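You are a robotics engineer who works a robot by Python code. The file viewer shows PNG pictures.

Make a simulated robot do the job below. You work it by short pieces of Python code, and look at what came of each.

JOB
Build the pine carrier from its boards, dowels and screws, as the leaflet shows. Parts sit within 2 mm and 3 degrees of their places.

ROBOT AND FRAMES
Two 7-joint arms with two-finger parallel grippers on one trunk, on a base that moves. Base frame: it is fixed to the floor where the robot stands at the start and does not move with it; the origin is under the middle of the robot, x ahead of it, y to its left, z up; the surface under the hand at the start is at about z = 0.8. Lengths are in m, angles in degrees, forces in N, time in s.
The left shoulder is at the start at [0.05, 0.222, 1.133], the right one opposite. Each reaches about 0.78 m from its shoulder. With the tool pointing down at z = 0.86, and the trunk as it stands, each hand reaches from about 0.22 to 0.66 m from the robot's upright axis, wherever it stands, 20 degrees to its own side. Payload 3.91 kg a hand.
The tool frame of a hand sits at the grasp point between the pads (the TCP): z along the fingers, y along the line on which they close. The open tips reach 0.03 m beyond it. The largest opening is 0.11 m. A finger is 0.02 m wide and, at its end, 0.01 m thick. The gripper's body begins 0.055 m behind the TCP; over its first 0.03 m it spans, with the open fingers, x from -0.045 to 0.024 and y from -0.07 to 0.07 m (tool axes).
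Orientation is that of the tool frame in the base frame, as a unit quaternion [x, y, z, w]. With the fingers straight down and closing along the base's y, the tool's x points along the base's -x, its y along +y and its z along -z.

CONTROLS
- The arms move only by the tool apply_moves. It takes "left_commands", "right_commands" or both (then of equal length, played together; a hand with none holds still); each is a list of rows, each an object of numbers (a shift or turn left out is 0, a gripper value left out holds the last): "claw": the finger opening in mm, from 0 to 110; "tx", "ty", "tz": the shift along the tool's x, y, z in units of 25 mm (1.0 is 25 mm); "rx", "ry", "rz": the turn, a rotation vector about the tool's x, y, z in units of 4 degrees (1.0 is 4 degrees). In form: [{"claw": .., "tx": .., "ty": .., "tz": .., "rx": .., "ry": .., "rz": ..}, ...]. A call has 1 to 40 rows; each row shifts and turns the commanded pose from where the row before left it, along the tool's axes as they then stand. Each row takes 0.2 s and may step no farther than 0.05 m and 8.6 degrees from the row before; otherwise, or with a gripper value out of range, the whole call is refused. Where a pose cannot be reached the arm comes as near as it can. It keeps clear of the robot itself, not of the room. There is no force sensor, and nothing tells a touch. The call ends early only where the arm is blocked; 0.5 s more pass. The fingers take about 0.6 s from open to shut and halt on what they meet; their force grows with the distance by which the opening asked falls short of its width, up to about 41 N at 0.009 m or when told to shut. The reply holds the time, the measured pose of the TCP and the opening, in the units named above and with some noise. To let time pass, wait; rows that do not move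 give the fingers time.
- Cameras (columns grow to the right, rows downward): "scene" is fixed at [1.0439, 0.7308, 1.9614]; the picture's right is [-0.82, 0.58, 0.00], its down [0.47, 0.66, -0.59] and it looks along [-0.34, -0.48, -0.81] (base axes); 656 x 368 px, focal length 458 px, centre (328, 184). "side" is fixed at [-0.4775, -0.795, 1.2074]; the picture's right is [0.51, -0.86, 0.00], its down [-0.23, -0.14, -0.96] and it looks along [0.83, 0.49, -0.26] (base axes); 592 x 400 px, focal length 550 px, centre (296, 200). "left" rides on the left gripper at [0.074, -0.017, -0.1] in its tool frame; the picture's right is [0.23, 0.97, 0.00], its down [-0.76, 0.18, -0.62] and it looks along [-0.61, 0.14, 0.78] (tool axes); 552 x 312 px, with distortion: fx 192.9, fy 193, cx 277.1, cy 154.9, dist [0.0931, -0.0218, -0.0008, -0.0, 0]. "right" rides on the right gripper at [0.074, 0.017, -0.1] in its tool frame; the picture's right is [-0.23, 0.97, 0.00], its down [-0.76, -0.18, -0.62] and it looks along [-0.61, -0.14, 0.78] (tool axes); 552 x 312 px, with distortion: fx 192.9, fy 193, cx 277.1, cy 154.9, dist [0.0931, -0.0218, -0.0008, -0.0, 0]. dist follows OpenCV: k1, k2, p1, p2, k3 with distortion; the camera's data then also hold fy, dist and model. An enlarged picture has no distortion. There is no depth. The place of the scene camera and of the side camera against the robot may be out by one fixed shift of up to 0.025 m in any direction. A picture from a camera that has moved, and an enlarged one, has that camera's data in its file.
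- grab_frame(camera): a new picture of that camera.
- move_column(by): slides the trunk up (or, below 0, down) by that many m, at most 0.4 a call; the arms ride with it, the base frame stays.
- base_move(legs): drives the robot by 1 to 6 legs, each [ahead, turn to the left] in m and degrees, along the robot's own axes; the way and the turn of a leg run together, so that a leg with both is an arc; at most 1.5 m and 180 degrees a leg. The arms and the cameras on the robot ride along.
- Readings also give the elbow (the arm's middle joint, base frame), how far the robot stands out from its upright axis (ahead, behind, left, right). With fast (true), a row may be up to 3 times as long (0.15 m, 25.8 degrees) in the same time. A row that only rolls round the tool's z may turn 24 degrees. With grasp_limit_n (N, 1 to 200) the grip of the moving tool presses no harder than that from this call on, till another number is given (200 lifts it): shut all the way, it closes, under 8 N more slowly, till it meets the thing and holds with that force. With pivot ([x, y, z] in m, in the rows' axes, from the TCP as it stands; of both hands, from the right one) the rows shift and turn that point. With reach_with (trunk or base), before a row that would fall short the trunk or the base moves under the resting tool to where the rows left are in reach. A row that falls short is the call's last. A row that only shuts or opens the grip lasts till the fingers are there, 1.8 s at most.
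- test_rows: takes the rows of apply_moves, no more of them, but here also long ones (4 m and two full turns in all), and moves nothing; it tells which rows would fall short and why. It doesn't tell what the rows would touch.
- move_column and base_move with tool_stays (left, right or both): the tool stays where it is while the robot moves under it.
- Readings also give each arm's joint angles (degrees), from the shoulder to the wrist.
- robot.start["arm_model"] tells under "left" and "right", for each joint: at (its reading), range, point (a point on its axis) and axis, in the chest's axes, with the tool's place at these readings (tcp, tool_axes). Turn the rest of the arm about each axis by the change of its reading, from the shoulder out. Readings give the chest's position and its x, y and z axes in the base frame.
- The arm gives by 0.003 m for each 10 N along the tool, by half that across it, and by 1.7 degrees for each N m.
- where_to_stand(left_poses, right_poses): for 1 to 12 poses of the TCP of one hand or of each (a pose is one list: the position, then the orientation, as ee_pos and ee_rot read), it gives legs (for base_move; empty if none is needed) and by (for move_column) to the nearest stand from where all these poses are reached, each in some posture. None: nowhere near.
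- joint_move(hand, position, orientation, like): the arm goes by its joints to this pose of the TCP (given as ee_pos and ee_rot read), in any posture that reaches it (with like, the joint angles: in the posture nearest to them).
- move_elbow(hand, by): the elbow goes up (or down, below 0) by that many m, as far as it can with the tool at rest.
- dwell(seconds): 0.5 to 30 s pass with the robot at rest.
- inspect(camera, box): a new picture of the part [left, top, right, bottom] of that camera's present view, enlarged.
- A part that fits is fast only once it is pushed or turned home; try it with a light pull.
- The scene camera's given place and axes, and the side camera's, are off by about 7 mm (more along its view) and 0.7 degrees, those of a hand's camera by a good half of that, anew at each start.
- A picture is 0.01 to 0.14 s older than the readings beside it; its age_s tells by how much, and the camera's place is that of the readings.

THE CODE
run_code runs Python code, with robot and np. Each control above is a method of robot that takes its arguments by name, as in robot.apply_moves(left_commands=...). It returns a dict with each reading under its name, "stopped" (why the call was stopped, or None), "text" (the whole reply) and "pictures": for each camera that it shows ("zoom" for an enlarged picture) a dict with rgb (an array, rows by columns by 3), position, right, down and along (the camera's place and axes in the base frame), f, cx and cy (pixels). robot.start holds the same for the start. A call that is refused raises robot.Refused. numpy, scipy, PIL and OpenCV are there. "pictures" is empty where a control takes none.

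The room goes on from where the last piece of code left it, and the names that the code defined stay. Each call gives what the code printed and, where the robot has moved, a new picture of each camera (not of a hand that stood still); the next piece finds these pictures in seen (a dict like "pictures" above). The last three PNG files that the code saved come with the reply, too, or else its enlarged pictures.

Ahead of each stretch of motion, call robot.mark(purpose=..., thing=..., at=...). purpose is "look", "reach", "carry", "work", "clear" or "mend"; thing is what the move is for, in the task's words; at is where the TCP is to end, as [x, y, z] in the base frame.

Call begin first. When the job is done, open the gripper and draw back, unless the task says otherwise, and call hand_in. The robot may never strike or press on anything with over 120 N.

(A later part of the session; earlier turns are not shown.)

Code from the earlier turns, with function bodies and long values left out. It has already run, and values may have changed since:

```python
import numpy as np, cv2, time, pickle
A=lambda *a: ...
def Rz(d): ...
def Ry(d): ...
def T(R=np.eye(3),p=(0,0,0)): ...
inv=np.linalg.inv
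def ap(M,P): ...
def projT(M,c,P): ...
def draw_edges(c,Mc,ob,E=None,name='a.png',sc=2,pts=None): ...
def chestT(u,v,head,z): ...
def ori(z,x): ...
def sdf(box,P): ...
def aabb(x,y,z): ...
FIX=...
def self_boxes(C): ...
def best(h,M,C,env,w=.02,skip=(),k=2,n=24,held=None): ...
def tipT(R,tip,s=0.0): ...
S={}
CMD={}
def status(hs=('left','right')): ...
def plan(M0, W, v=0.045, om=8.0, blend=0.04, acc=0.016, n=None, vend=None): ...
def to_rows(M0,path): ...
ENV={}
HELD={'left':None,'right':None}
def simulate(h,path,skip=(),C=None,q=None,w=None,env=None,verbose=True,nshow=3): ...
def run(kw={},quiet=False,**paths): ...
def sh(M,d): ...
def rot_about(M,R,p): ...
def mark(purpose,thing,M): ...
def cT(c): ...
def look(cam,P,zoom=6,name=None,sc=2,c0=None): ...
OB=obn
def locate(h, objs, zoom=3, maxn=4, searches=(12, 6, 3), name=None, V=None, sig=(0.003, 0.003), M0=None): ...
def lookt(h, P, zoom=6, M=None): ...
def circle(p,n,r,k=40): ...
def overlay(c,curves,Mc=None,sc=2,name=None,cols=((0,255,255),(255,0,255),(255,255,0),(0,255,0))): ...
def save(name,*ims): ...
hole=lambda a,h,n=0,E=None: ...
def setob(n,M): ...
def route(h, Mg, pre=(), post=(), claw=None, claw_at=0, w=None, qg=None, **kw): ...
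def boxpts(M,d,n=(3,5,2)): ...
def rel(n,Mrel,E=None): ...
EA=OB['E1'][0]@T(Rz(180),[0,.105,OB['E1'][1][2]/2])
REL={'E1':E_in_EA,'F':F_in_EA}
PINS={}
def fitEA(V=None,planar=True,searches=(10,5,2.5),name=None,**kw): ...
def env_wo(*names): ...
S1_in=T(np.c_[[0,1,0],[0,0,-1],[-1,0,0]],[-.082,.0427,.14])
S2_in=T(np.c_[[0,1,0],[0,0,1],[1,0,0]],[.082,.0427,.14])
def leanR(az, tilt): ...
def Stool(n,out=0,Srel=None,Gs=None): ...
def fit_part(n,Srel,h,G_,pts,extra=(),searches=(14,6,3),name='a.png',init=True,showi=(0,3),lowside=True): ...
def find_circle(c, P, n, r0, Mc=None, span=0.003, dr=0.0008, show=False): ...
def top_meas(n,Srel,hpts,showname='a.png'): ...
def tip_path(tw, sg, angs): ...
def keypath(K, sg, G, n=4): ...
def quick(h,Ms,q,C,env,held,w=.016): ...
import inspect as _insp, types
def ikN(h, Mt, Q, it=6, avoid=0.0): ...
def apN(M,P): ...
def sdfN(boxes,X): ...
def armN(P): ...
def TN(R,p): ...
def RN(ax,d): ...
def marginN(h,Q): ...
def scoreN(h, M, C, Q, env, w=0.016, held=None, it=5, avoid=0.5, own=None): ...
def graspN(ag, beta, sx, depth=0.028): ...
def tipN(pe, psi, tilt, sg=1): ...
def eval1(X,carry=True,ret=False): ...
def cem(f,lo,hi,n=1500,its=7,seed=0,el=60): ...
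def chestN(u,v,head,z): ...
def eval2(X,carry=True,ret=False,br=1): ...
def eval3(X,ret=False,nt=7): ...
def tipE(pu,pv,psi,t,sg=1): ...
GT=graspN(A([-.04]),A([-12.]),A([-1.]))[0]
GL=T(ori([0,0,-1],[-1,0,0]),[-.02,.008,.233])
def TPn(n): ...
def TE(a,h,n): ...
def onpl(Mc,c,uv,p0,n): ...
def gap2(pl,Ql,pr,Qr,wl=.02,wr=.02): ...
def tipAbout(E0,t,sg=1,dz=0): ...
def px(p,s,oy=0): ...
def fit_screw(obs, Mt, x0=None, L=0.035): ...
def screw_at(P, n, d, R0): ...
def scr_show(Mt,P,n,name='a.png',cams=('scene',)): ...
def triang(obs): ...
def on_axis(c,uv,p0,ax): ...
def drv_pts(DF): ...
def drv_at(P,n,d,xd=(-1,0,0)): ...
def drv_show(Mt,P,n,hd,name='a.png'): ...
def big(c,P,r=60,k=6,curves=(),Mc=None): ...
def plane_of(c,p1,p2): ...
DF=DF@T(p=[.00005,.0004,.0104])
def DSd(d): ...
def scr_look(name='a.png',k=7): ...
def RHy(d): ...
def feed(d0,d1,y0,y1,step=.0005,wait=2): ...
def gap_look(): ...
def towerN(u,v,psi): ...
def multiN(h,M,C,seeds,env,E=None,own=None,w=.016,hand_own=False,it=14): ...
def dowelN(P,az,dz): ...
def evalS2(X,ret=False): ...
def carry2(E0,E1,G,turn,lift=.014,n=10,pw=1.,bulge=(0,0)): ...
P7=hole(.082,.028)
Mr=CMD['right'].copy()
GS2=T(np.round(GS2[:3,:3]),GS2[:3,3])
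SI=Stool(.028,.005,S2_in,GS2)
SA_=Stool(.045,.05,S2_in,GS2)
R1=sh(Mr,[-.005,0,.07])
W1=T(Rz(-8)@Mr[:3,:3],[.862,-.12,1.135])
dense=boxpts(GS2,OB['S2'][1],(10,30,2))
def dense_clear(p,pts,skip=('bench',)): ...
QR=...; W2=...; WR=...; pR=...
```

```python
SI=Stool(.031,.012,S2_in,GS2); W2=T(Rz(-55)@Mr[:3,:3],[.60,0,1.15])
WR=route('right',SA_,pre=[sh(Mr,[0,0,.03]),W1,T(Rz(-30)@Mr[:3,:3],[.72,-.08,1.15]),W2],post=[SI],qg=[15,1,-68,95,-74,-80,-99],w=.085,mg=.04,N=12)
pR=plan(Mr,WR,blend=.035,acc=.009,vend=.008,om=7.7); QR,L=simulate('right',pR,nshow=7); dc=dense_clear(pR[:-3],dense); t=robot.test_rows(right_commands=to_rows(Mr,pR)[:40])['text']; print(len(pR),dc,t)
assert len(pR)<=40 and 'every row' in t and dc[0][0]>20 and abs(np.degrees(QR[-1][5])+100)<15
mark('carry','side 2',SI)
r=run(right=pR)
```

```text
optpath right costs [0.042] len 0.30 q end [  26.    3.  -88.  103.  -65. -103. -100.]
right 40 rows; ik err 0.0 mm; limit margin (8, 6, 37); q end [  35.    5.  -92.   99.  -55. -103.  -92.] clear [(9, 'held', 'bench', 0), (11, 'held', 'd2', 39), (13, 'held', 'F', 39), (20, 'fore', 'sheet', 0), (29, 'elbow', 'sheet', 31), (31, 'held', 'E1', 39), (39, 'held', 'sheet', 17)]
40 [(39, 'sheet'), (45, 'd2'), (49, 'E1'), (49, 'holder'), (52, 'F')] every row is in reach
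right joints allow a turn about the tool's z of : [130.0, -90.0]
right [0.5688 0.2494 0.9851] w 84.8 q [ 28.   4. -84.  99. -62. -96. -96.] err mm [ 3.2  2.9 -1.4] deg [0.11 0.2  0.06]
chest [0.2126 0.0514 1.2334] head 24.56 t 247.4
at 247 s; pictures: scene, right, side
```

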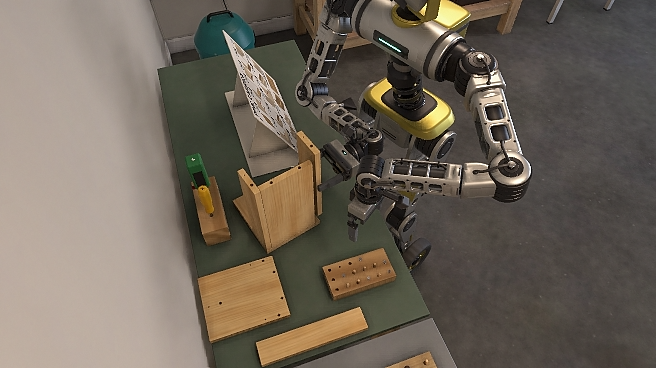

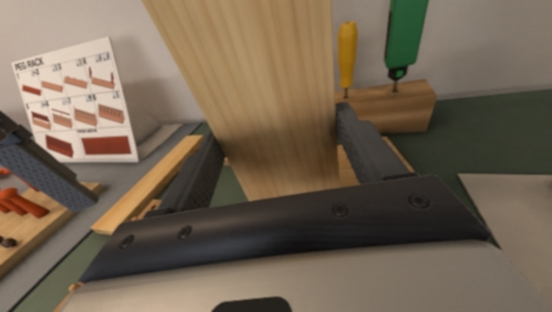

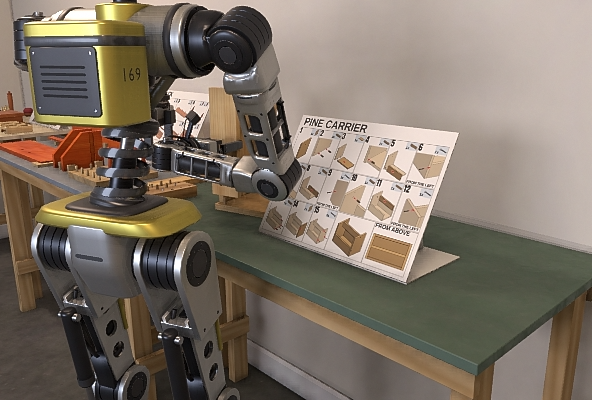

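```python
SP2=[[.082,.028,0],[.082,.064,0]]
setob('S2',CMD['right']@GS2); fitEA(searches=(6,4,2.5))
S['leftpic']=robot.grab_frame(camera='left')['pictures']['left']; Ml=locate('left',['E1','F','B','H','E2'],sig=(.005,.005),searches=(25,10,4),maxn=5)
zl=lookt('left',P7+[0,0,.02],6,Ml)
D=fit_part('S2',S2_in,'right',GS2,SP2,name='b.png',showi=(0,2))
out=top_meas('S2',S2_in,SP2,None)
zs=look('side',P7+[0,0,.02],6); zc=look('scene',P7+[0,0,.02],6)
dw=[circle(hole(.082,.028,.0193),[0,0,1],.003,12),circle(ap(EA@D,SP2[0]),[0,0,1],.004,12),ap(EA@D,[[.082+x_,y_,0] for x_ in (-.0078,.0078) for y_ in (-.0003,.0843)])]
save('c.png',np.hstack([big(zs,P7+[0,0,.02],78,4,dw)[0],overlay(zl,dw,sc=2)[:624,200:900],big(zc,P7+[0,0,.02],78,4,dw)[0]]))
```

```text
fit ['E1', 'F', 'S1'] moved mm [-0.12  0.04  0.  ] deg [-0.   -0.    0.25] n 220 sd [0.  0.1 0.  0.  0.  0.8]
   med px 0.40, share within 1 px 0.78
   End A centre [0.6968 0.2163 0.8154] a [-0.965 -0.262  0.   ] n [-0.  0.  1.] psi 15.18
locate left seen-read mm [ 0.83 -2.12 -1.09] deg [-0.01  0.    0.04] n 409 med 0.19 sd [0.15 0.11 0.15 0.61 0.45 0.23]
fit ['S2'] moved mm [ 3.68 -0.3  -1.24] deg [-0.18  0.54  0.4 ] n 177 sd [0.  0.1 0.1 0.8 0.4 0.9]
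   med px 0.21, share within 1 px 0.84
holes [[91.79, 28.9, 29.75], [91.69, 64.9, 29.78]] rot [ 0.04 -0.56  0.15] [43, 75, 14, 45]
top edge offset mm 0.06 (n=11, spread 0.02)
  top hole [ 88.79  26.97 309.8 ] -> bottom [91.55 27.16 29.81] r 4.15 score 0.86
  top hole [ 88.77  62.79 309.82] -> bottom [91.52 62.97 29.83] r 1.30 score 0.89
at 247 s; pictures: b.png, c.png
```

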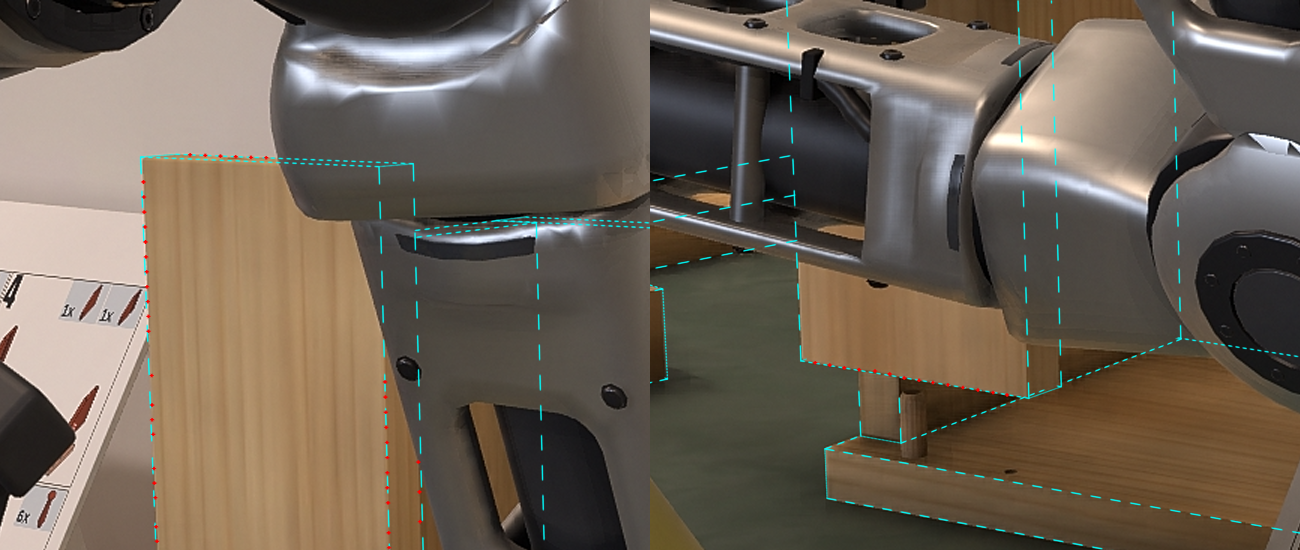

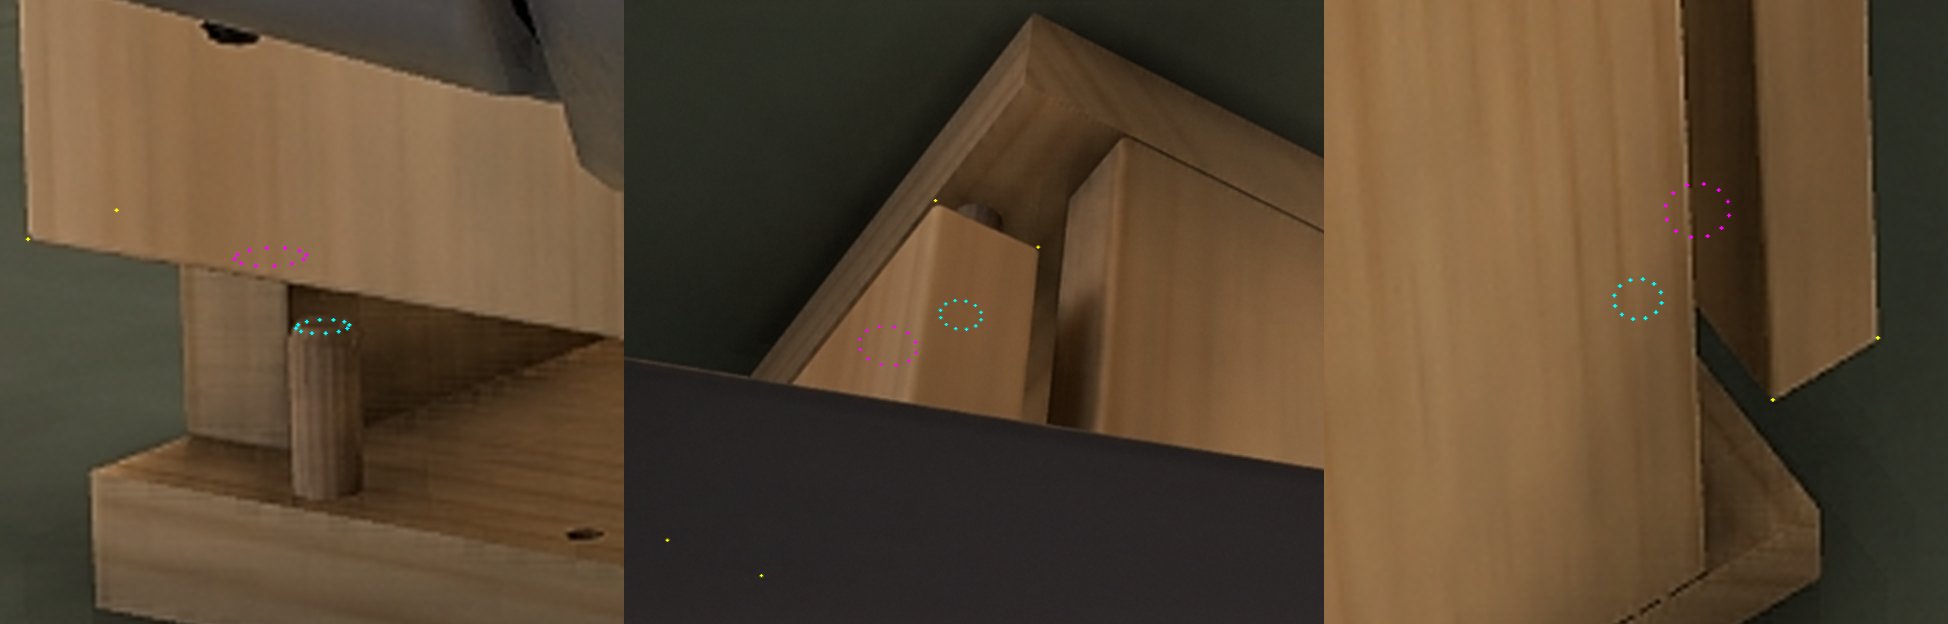

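```python
def holes_scene(L,n=.28,D=np.eye(4)):
    out=[]
    for a,h_,r_ in L:
        P=ap(EA@D,[a,h_,n]); zc=look('scene',P,6); Pc,rr,sc=find_circle(zc,P,[0,0,1],r_,span=.003,dr=.0004); out.append(ap(inv(EA),Pc)); print((a,h_),(out[-1]*1e3).round(2),'r %.2f sc %.2f'%(rr*1e3,sc))
    return out
holes_scene([(.04,.008,.0041),(-.04,.008,.0041),(-.082,.028,.0041),(-.082,.064,.0014)])
holes_scene([(.082,.028,.0041),(.082,.064,.0014)],D=D)
zc=look('scene',ap(EA,[.06,.03,.295]),6); im=draw_edges(zc,cT(zc),OB,None,None,3); u0=(projT(cT(zc),zc,ap(EA,[.06,.03,.295]))[0]*3).astype(int)
save('c.png',im[max(0,u0[1]-400):u0[1]+400,u0[0]-500:u0[0]+500])
```

```text
(0.04, 0.008) [ 39.9    7.26 280.  ] r 4.15 sc 0.84
(-0.04, 0.008) [-40.03   7.36 280.  ] r 4.10 sc 0.77
(-0.082, 0.028) [-81.83  27.31 280.  ] r 4.10 sc 0.86
(-0.082, 0.064) [-82.02  63.24 280.  ] r 1.40 sc 0.87
(0.082, 0.028) [ 88.84  27.   309.74] r 4.10 sc 0.79
(0.082, 0.064) [ 88.83  62.86 309.76] r 1.35 sc 0.79
at 247 s; pictures: c.png
```

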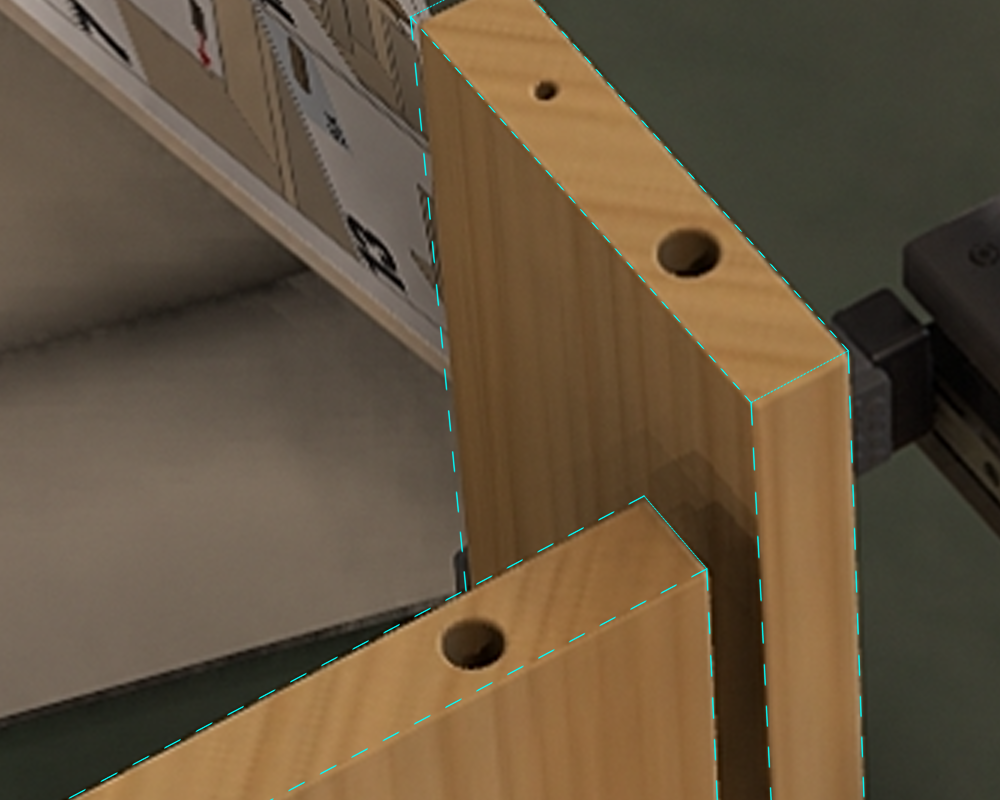

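```python
Dt=T(p=[-.0001,-.0007,0])@D; G2n=inv(CMD['right'])@EA@Dt@S2_in
M1=Stool(.0225,0,S2_in,G2n); mark('carry','side 2',M1)
r=run(right=plan(CMD['right'],[Stool(.026,.002,S2_in,G2n),M1],blend=.002,acc=.003,v=.005))
D=fit_part('S2',S2_in,'right',G2n,SP2,name=None,searches=(8,4,3)); holes_scene([(.082,.028,.0041),(.082,.064,.0014)],D=D)
zs=look('side',P7+[0,0,.02],6); zc=look('scene',P7+[0,0,.02],6); zl=lookt('left',P7+[0,0,.02],6,Ml)
dw=[circle(hole(.082,.028,.0193),[0,0,1],.003,12),circle(ap(EA@D,SP2[0]),[0,0,1],.004,12),ap(EA@D,[[.082+x_,y_,0] for x_ in (-.0078,.0078) for y_ in (-.0003,.0843)])]
save('c.png',np.hstack([big(zs,P7+[0,0,.02],78,4,dw)[0],overlay(zl,dw,sc=2)[:624,200:900],big(zc,P7+[0,0,.02],78,4,dw)[0]]))
```

```text
right joints allow a turn about the tool's z of : [140.0, -90.0]
right [0.5772 0.2506 0.9795] w 84.8 q [ 28.   4. -84.  96. -63. -95. -95.] err mm [3.7 1.8 0.6] deg [ 0.22  0.31 -0.1 ]
chest [0.2125 0.0512 1.2334] head 24.56 t 248.7
fit ['S2'] moved mm [-0.2  -1.39  0.48] deg [ 0.26 -0.24 -0.92] n 170 sd [0.1 0.1 0.1 1.2 0.5 1.1]
   med px 0.43, share within 1 px 0.69
holes [[81.59, 28.85, 23.03], [82.17, 64.85, 22.91]] rot [-0.18  0.3  -0.92] [48, 68, 13, 41]
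(0.082, 0.028) [ 83.02  27.91 303.02] r 4.15 sc 0.80
(0.082, 0.064) [ 83.3  63.9 302.9] r 1.40 sc 0.85
at 249 s; pictures: scene, right, side, c.png
```

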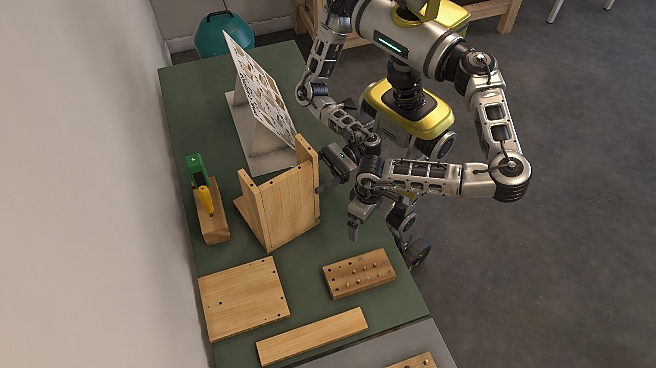

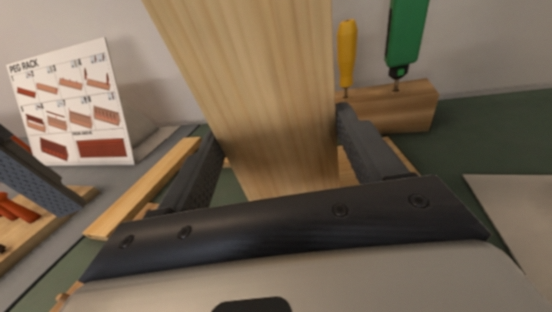

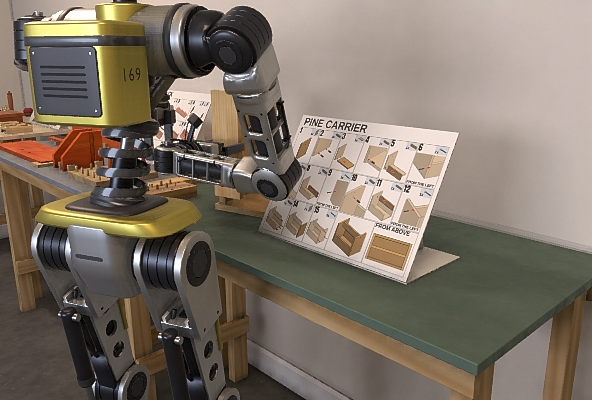

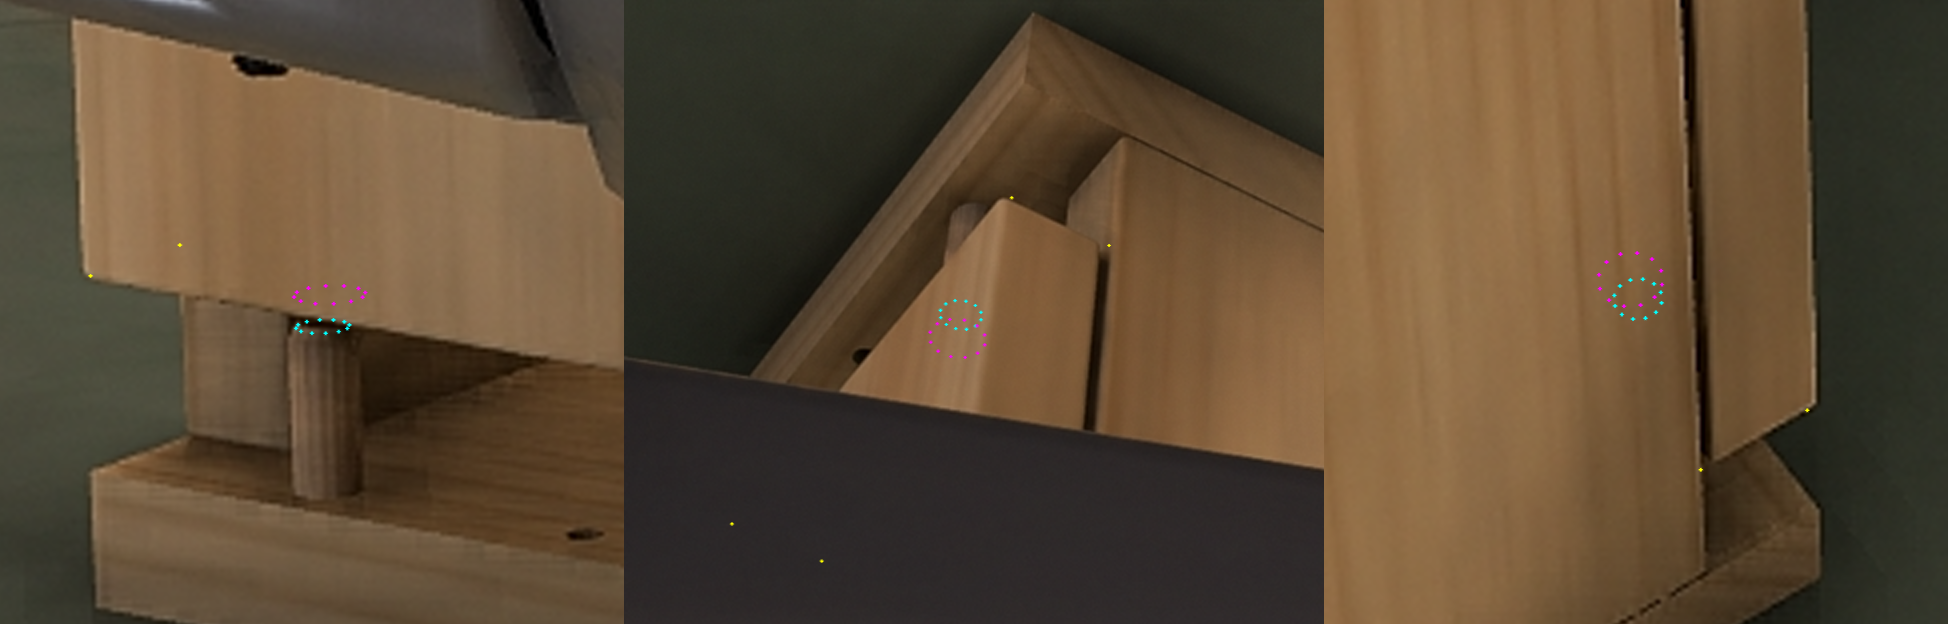

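```python
M2=sh(rot_about(CMD['right'],Rz(.35),P7),EA[:3,:3]@A(-.0006,-.0003,0)); M3=sh(M2,[0,0,-.016])
mark('work','side 2',M3)
r=run(right=plan(CMD['right'],[sh(M2,[0,0,-.001]),M3],blend=0,acc=.002,v=.004))
setob('S2',EA@T(p=[0,0,.012])@S2_in); D=rel('S2',S2_in)
zs=look('side',P7+[0,0,.02],6); zc=look('scene',P7+[0,0,.02],6); zl=lookt('left',P7+[0,0,.02],6,Ml)
top_meas('S2',S2_in,SP2,None); holes_scene([(.04,.008,.0041),(-.082,.028,.0041),(-.082,.064,.0014)])
dw=[ap(EA@D,[[.082+x_,y_,0] for x_ in (-.0078,.0078) for y_ in (-.0003,.0843)])]
save('c.png',np.hstack([big(zs,P7+[0,0,.02],78,4,dw)[0],overlay(zl,dw,sc=2)[:624,200:900],big(zc,P7+[0,0,.02],78,4,dw)[0]]))
```

```text
right joints allow a turn about the tool's z of : [150.0, -100.0]
right [0.5762 0.2515 0.9684] w 84.8 q [ 28.   4. -84.  94. -63. -94. -92.] err mm [2.1 2.3 5.5] deg [ 0.47 -0.63  0.03]
chest [0.2119 0.0528 1.2325] head 24.56 t 250.4
top edge offset mm 1.16 (n=22, spread 0.07)
  top hole [ 83.23  27.4  293.16] -> bottom [83.23 27.4  13.16] r 4.10 score 0.85
  top hole [ 83.16  63.17 293.16] -> bottom [83.16 63.17 13.16] r 1.30 score 0.89
(0.04, 0.008) [ 39.89   7.35 280.  ] r 4.15 sc 0.85
(-0.082, 0.028) [-81.81  27.39 280.  ] r 4.15 sc 0.86
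(-0.082, 0.064) [-81.99  63.35 280.  ] r 1.40 sc 0.88
at 250 s; pictures: scene, right, side, c.png
```

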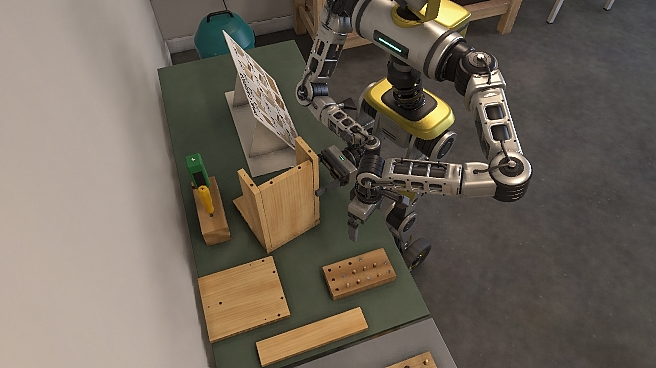

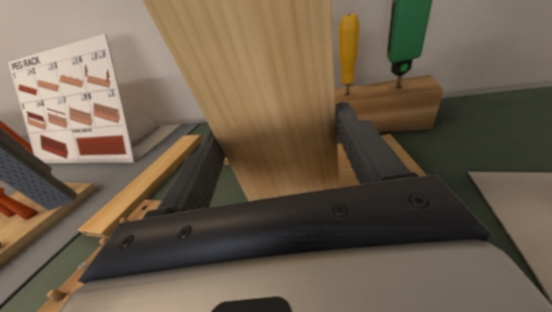

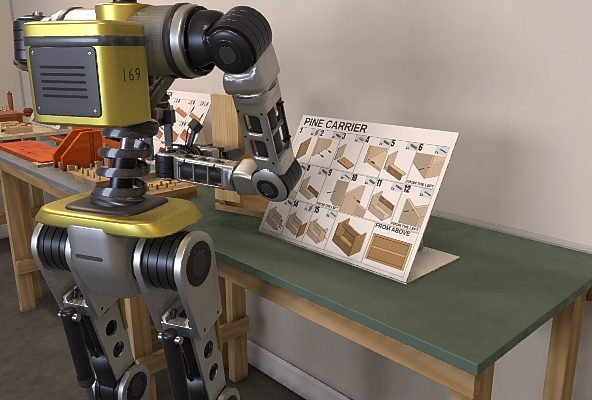

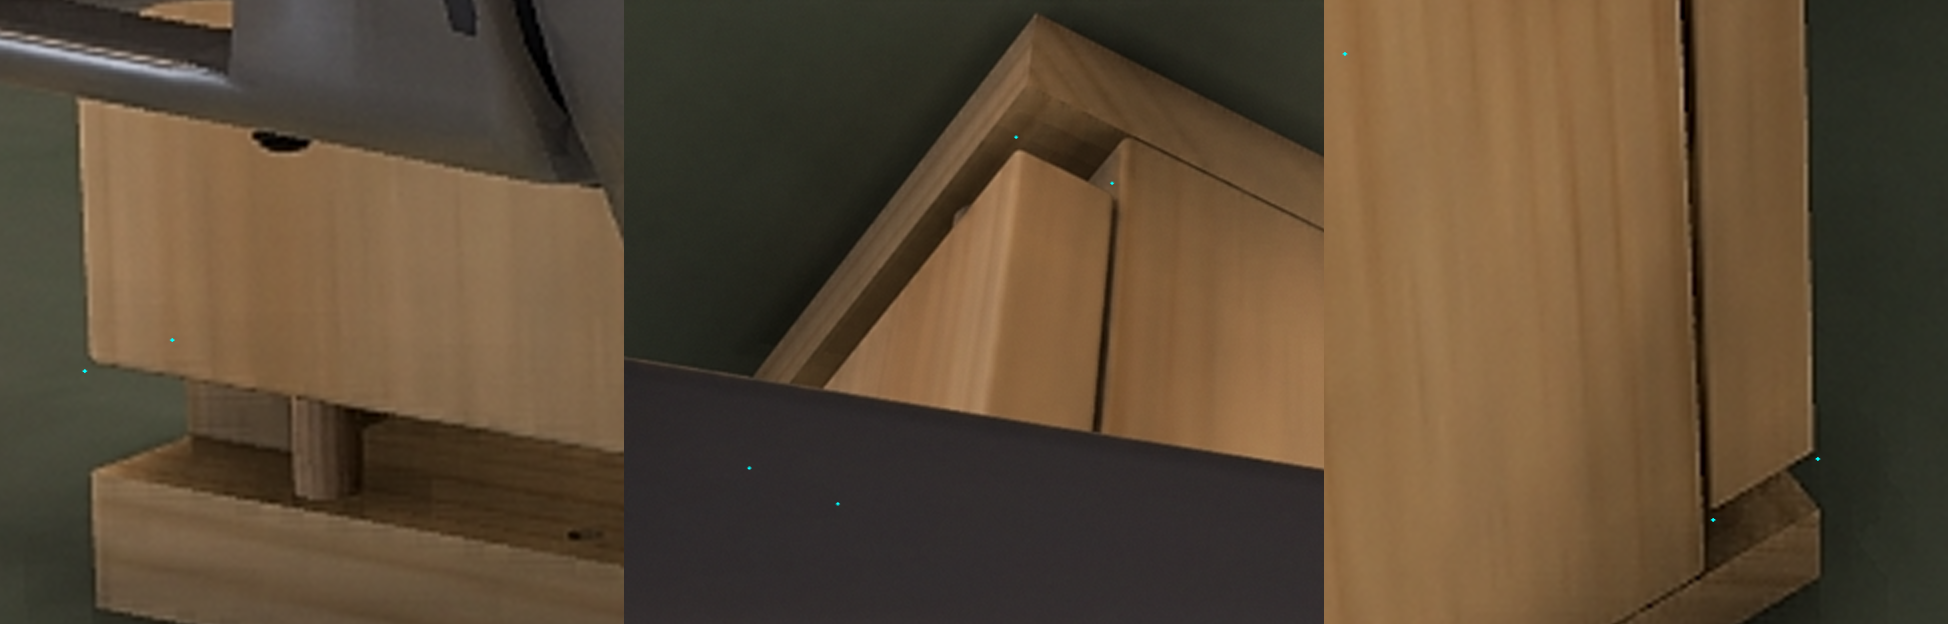

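```python
H_in=T(np.array([[0,0,1],[0,1,0],[-1,0,0.]]),[0,.1805,.14]); HD3=A(.28,.058,.018)
REL2=dict(REL,S2=S2_in); DIM={n:OB[n][1] for n in OB}; DIM['H']=HD3
APT2=np.vstack([boxpts(REL2[n],DIM[n],(3,4,2)) for n in REL2]); OWN2=[(REL2[n],DIM[n]) for n in REL2]
APT3=np.vstack([APT2,boxpts(H_in,HD3,(5,2,2))]); OWN3=OWN2+[(H_in,HD3)]
MIR=np.diag([-1.,1,1,1])
def mirG(G): return MIR@G@np.diag([1.,-1,1,1])
envF=env_wo('E1','F','S1','S2','d2'); envF['bench']=aabb((.398,.957),(-.586,1.8),(.70,.7998))
def eval4(X,ret=False,nt=7,pts=APT3,own=OWN3):
    ag,beta,pu,pv,az,head,bu=X.T; G=mirG(graspN(ag,beta,-np.ones(len(X)))); N=len(X)
    Q=np.tile(np.radians([100,-14,-97,81,-80,77,9]),(N,1)); D=np.full(N,9.); MG=np.full(N,99.); log=[]
    for i,t in enumerate(np.linspace(0,90,nt)):
        E=tipN(np.c_[pu,pv],az,0*az+t,-1); Cf=chestN(bu,.052,head,1.235); Q,d,mg=scoreN('right',E@G,Cf,Q,envF,held=apN(E,pts),own=(E,own),it=10 if i==0 else 7,avoid=.8); D=np.minimum(D,d); MG=np.minimum(MG,mg); log.append((d,mg,Q))
    sc=np.minimum(D,MG/600)
    return (sc,D,MG,log) if ret else sc
RES4={}
for bu in (.213,.18,.15):
    x,s=cem(eval4,[-.04,-15,.48,.05,250,0,bu],[-.02,5,.6,.2,280,0,bu],n=200,its=6,el=24); sc,D_,MG,log=eval4(x[None],ret=True); RES4[bu]=x
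    print(x.round(3),'%.3f'%s,[(round(l[0][0]*1e3),round(l[1][0])) for l in log])
    C=chestT(bu,.052,0,1.235); ES2=tipE(x[2],x[3],x[4],90,-1); env=dict(envF); env.update({n:(ES2@R_,DIM[n]) for n,R_ in dict(REL2,H=H_in).items()}); n2=ES2[:3,2]
    for nm,P in (('side',ap(ES2,[.082,.064,-.0156])),('handle',ap(ES2,[0,.196,-.0156]))):
        for xd in ([-1,0,0],[0,0,1]):
            b=best('left',tipT(ori(n2,xd),P-n2*.012),C,env,w=.008,k=1,n=14); b2=best('left',drv_at(P,n2,.005,xd),C,env,w=.04,k=1,n=14); print('   ',nm,P.round(3),xd,[('%.3f'%a[0],a[1],a[2]) for a in b+b2])
    for el in (0,30):
        Gh=T(ori([-np.sin(np.radians(el)),0,-np.cos(np.radians(el))],[1,0,0]),[0,.1805,.235]); b=best('right',ES2@Gh,C,env_wo(*REL2,'d2'),w=.06,k=1,n=14); print('    hold',el,[('%.3f'%a[0],a[1],a[2]) for a in b])
    for gam in (28,40):
        b=best('left',T(leanR(180,gam),[.875,.124,1.06]),C,{},w=.06,k=1,n=14); b2=best('left',T(leanR(180,gam),[.875,.124,.981]),C,{},w=.06,k=1,n=14); print('    driver',gam,[a[1] for a in b+b2])
save('c.png',np.zeros((10,10,3),np.uint8))
```

```text
[ -0.036  -0.203   0.528   0.085 268.675   0.      0.213] 0.014 [(26, 8), (24, 31), (21, 16), (18, 8), (16, 13), (14, 28), (14, 32)]
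    side [0.464 0.086 0.972] [-1, 0, 0] [('0.050', array([  57.,   63., -113.,  118.,   14.,   39.,  115.]), (0.097, 'body', 'E1')), ('0.050', array([-36.,  11.,  29., 119., 114., -82.,   0.]), (0.0685, 'elbow', 'pelvis'))]
    side [0.464 0.086 0.972] [0, 0, 1] [('0.050', array([-19.,  28.,  -9., 118., -68.,  71., -87.]), (0.097, 'body', 'E1')), ('0.042', array([-35.,  67.,   9., 123., -57.,  62., -88.]), (0.1482, 'box', 'pins'))]
    handle [0.332 0.089 0.89 ] [-1, 0, 0] [('0.011', array([-28.,  52., -39., 113., -41.,  49., 136.]), (0.0102, 'cam', 'pelvis')), ('0.050', array([  10.,   78., -105.,  106.,   33.,   68.,   71.]), (0.0722, 'body', 'bench'))]
    handle [0.332 0.089 0.89 ] [0, 0, 1] [('0.001', array([ -16.,   59.,  -56.,  113.,  -27.,   44., -145.]), (0.0009, 'body', 'pelvis')), ('0.029', array([-52.,  24.,  25., 124.,  96., -91.,  77.]), (0.0892, 'box', 'bench'))]
    hold 0 [('0.042', array([ -45.,   28.,   13.,  103.,  -59.,   94., -118.]), (0.0532, 'box', 'bench'))]
    hold 30 [('0.033', array([-47.,  13.,  28., 125.,  88., -99.,  79.]), (0.0825, 'body', 'pelvis'))]
    driver 28 [array([  93.,    9.,  -99.,   52., -103.,   65., -133.]), array([  85.,    7., -101.,   48., -107.,   58., -131.])]
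    driver 40 [array([ 81.,  15., -80.,  66.,  47., -68.,  55.]), array([  84.,   13., -103.,   62.,   54.,  -53.,   67.])]
[ -0.04    0.818   0.518   0.05  269.355   0.      0.18 ] 0.022 [(22, 14), (22, 33), (22, 18), (22, 13), (22, 19), (22, 36), (22, 35)]
    side [0.454 0.051 0.972] [-1, 0, 0] [('0.050', array([  58.,   56., -111.,  115.,   20.,   34.,  114.]), (0.097, 'body', 'E1')), ('0.045', array([-33.,   8.,  23., 122., 108., -78.,   3.]), (0.0474, 'elbow', 'pelvis'))]
    side [0.454 0.051 0.972] [0, 0, 1] [('0.050', array([-10.,  31., -21., 115., -68.,  61., -87.]), (0.097, 'body', 'E1')), ('0.041', array([-15.,  70., -12., 124., -59.,  54., -83.]), (0.1611, 'box', 'bench'))]
    handle [0.322 0.052 0.89 ] [-1, 0, 0] [('-0.011', array([-19.,  48., -47., 113., -43.,  43., 141.]), (-0.0116, 'cam', 'pelvis')), ('0.050', array([  11.,   74., -103.,  110.,   36.,   60.,   69.]), (0.0609, 'cam', 'pelvis'))]
    handle [0.322 0.052 0.89 ] [0, 0, 1] [('0.023', array([ -13.,   51.,  -55.,  113.,  -35.,   40., -136.]), (0.0227, 'body', 'pelvis')), ('0.035', array([-45.,  17.,  20., 127.,  88., -93.,  84.]), (0.061, 'body', 'pelvis'))]
    hold 0 [('0.042', array([-42.,  53.,  -3.,  96., 143., -83.,  49.]), (0.0581, 'box', 'bench'))]
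    hold 30 [('0.039', array([-44.,  24.,  28., 119.,  95., -95.,  80.]), (0.0902, 'box', 'bench'))]
    driver 28 [array([  91.,   -0.,  -97.,   30.,  -99.,   64., -146.]), array([  83.,   -4.,  -98.,   23., -101.,   56., -148.])]
    driver 40 [array([ 86.,   9., -88.,  52.,  56., -60.,  51.]), array([ 76.,   7., -84.,  46.,  47., -54.,  51.])]
[ -0.04   -7.934   0.511   0.053 267.727   0.      0.15 ] 0.029 [(29, 19), (29, 34), (29, 20), (29, 17), (29, 25), (29, 43), (29, 33)]
    side [0.447 0.055 0.972] [-1, 0, 0] [('0.050', array([  62.,   54., -112.,  110.,   18.,   39.,  119.]), (0.097, 'body', 'E1')), ('0.050', array([-26.,  10.,  21., 117., 107., -78.,   5.]), (0.0571, 'elbow', 'pelvis'))]
    side [0.447 0.055 0.972] [0, 0, 1] [('0.050', array([ -4.,  31., -23., 110., -65.,  63., -87.]), (0.097, 'body', 'E1')), ('0.050', array([ -9.,  41.,   3., 118., -78.,  85., -71.]), (0.1611, 'box', 'bench'))]
    handle [0.315 0.061 0.89 ] [-1, 0, 0] [('0.017', array([  38.,   55., -112.,  110.,   17.,   38.,   96.]), (0.0169, 'cam', 'pelvis')), ('0.050', array([  17.,   75., -103.,  109.,   34.,   59.,   76.]), (0.0728, 'cam', 'pelvis'))]
    handle [0.315 0.061 0.89 ] [0, 0, 1] [('0.048', array([  -7.,   52.,  -57.,  110.,  -34.,   43., -133.]), (0.048, 'body', 'waist')), ('0.042', array([-45.,  44.,   8., 123., -78.,  70., -96.]), (0.0855, 'body', 'pelvis'))]
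    hold 0 [('0.050', array([-40.,  43.,   4.,  97., 134., -87.,  58.]), (0.0655, 'body', 'bench'))]
    hold 30 [('0.042', array([-42.,  23.,  27., 119.,  94., -94.,  83.]), (0.0961, 'body', 'bench'))]
    driver 28 []
    driver 40 [array([ 88.,   1., -94.,  32.,  68., -53.,  41.]), array([ 79.,  -5., -91.,  21.,  63., -45.,  38.])]
at 250 s; pictures: c.png
```

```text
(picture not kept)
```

```python
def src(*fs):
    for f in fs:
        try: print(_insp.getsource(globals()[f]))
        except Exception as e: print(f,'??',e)
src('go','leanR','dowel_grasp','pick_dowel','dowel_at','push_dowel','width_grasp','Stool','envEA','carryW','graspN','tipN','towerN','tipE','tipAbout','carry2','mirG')
```

```text
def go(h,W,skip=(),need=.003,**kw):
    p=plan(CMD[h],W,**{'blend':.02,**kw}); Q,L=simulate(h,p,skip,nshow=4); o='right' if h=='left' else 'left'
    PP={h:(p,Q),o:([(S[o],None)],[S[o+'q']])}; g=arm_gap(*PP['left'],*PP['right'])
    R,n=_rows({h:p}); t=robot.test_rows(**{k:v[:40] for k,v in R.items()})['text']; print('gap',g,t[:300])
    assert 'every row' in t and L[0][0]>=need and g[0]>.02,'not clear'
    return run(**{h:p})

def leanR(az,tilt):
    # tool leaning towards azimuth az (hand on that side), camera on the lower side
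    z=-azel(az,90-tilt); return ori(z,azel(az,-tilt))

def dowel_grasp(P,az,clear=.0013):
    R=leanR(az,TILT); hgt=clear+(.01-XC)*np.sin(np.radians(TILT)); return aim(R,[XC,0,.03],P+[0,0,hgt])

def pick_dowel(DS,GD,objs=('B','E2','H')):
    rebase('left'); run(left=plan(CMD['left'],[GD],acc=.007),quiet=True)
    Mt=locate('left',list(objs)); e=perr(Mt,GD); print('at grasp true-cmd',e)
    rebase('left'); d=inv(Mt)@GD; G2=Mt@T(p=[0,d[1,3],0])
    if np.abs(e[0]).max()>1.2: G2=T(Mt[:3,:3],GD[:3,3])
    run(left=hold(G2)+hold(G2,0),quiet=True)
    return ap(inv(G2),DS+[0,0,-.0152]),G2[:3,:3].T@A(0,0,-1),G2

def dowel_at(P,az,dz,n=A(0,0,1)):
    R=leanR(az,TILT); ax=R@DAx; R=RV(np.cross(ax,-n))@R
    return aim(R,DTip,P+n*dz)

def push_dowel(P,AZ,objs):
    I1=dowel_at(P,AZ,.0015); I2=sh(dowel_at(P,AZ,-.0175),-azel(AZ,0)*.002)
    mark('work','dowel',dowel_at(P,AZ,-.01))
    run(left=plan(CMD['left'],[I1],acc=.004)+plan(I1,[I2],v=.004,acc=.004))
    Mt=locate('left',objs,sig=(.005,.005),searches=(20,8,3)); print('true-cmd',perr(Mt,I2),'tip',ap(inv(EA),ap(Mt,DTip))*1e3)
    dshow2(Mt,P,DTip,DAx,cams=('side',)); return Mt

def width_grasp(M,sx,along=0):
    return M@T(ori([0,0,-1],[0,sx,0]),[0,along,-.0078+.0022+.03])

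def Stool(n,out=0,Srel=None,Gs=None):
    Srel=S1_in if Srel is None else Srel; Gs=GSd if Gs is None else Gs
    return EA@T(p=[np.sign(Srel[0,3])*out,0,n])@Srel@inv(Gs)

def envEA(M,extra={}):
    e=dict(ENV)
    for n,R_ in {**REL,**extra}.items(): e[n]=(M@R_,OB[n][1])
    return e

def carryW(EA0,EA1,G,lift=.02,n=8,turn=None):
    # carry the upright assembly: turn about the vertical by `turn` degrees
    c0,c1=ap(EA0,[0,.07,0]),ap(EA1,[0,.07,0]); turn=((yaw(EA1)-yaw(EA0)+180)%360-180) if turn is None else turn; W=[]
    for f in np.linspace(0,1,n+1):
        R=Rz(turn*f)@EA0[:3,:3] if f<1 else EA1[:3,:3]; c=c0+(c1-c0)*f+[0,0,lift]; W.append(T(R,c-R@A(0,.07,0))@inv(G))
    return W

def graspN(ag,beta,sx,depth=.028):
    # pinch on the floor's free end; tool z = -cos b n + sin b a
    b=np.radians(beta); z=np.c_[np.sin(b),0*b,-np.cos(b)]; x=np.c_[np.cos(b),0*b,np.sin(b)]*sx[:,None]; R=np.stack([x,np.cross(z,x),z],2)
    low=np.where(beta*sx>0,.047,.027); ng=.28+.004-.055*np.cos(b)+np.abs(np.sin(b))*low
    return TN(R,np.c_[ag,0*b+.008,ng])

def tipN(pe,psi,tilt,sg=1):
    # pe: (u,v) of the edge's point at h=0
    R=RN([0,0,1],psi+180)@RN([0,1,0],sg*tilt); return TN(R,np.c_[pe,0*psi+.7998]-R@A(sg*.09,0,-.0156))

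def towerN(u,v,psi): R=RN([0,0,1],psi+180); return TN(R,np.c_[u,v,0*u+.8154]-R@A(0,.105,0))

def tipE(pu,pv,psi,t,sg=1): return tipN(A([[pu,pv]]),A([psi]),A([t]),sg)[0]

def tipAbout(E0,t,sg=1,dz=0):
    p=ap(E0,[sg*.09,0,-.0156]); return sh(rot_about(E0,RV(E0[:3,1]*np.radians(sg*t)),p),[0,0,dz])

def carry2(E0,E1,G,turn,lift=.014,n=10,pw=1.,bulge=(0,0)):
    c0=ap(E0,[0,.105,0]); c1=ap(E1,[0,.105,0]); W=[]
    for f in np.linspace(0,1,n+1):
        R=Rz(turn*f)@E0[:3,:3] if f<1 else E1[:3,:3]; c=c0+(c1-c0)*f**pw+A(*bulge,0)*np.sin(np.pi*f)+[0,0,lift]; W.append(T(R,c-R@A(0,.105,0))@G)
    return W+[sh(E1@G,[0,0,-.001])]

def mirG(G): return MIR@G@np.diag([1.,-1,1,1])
at 250 s; pictures: none, as the robot has not moved
```

```python
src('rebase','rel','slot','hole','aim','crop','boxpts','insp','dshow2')
status()
print('OB',{k:(v[0][:3,3].round(4).tolist(),(v[1]*1e3).round(1).tolist()) for k,v in OB.items()})
print('ENV',list(ENV),'PINS',list(PINS),'REL',list(REL))
print('S1_in',S1_in.round(4),'\nS2_in',S2_in.round(4),'\nH_in',H_in.round(4),HD3)
print('GT',GT.round(4),'\nGL',GL.round(4))
print('DF',DF.round(4))
ims=[robot.grab_frame(camera=c)['pictures'][c]['rgb'] for c in ('scene','side')]
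save('a.png',*[cv2.resize(i,None,fx=1.8,fy=1.8) for i in ims])
```

```text
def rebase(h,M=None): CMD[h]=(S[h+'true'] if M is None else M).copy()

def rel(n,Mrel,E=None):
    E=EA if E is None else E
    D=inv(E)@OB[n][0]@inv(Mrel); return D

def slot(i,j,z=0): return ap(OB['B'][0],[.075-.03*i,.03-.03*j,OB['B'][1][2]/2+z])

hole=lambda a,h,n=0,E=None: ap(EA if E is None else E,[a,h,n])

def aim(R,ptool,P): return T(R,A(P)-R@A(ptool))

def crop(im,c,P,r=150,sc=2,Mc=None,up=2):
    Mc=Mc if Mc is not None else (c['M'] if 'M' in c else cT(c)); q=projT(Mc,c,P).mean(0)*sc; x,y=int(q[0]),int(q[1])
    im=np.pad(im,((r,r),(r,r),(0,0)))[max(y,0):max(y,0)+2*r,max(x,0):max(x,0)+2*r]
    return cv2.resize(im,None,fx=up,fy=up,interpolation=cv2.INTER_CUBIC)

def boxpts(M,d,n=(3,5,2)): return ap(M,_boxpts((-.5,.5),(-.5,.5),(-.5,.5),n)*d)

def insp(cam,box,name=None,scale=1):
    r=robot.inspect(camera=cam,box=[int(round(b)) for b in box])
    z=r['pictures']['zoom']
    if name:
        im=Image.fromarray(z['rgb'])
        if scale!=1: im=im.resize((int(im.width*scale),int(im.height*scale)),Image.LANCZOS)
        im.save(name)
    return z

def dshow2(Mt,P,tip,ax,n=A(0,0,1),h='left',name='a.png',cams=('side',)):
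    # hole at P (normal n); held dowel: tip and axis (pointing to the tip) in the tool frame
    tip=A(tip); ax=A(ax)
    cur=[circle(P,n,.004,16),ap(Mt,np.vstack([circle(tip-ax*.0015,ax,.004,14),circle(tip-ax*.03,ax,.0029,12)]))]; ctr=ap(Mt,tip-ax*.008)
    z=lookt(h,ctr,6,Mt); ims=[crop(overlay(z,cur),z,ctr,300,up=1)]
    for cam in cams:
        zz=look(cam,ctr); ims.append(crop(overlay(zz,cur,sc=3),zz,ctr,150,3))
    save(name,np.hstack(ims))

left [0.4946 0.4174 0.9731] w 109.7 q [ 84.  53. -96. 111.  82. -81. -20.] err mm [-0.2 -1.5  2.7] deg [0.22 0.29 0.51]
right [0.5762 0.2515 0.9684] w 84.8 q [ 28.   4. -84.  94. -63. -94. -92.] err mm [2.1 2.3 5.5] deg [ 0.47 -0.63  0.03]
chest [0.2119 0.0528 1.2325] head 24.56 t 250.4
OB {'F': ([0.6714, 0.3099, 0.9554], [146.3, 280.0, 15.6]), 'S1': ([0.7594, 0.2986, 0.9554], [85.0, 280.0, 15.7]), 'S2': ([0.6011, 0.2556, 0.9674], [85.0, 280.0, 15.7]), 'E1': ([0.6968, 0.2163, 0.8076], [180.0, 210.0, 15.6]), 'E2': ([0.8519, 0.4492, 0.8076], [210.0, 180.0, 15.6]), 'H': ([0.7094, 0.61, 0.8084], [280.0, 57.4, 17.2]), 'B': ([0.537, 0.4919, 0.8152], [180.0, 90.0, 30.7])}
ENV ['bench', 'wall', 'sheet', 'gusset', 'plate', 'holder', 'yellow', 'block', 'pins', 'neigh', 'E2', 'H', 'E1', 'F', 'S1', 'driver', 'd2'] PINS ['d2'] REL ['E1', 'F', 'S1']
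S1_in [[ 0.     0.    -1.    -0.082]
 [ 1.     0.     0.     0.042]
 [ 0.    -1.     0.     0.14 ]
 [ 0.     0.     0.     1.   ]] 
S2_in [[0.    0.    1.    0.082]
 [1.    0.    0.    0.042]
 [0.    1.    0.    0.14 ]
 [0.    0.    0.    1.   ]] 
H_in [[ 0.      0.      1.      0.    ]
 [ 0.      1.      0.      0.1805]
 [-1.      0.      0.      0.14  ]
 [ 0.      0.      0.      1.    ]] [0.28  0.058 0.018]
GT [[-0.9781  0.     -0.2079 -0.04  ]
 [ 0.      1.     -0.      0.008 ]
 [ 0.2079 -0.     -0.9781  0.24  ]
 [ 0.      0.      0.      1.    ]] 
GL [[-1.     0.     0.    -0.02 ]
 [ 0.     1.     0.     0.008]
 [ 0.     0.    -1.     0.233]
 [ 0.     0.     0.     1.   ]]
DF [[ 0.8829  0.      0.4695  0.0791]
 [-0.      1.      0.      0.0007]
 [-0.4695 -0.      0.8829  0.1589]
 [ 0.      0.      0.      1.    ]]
at 250 s; pictures: a.png
```

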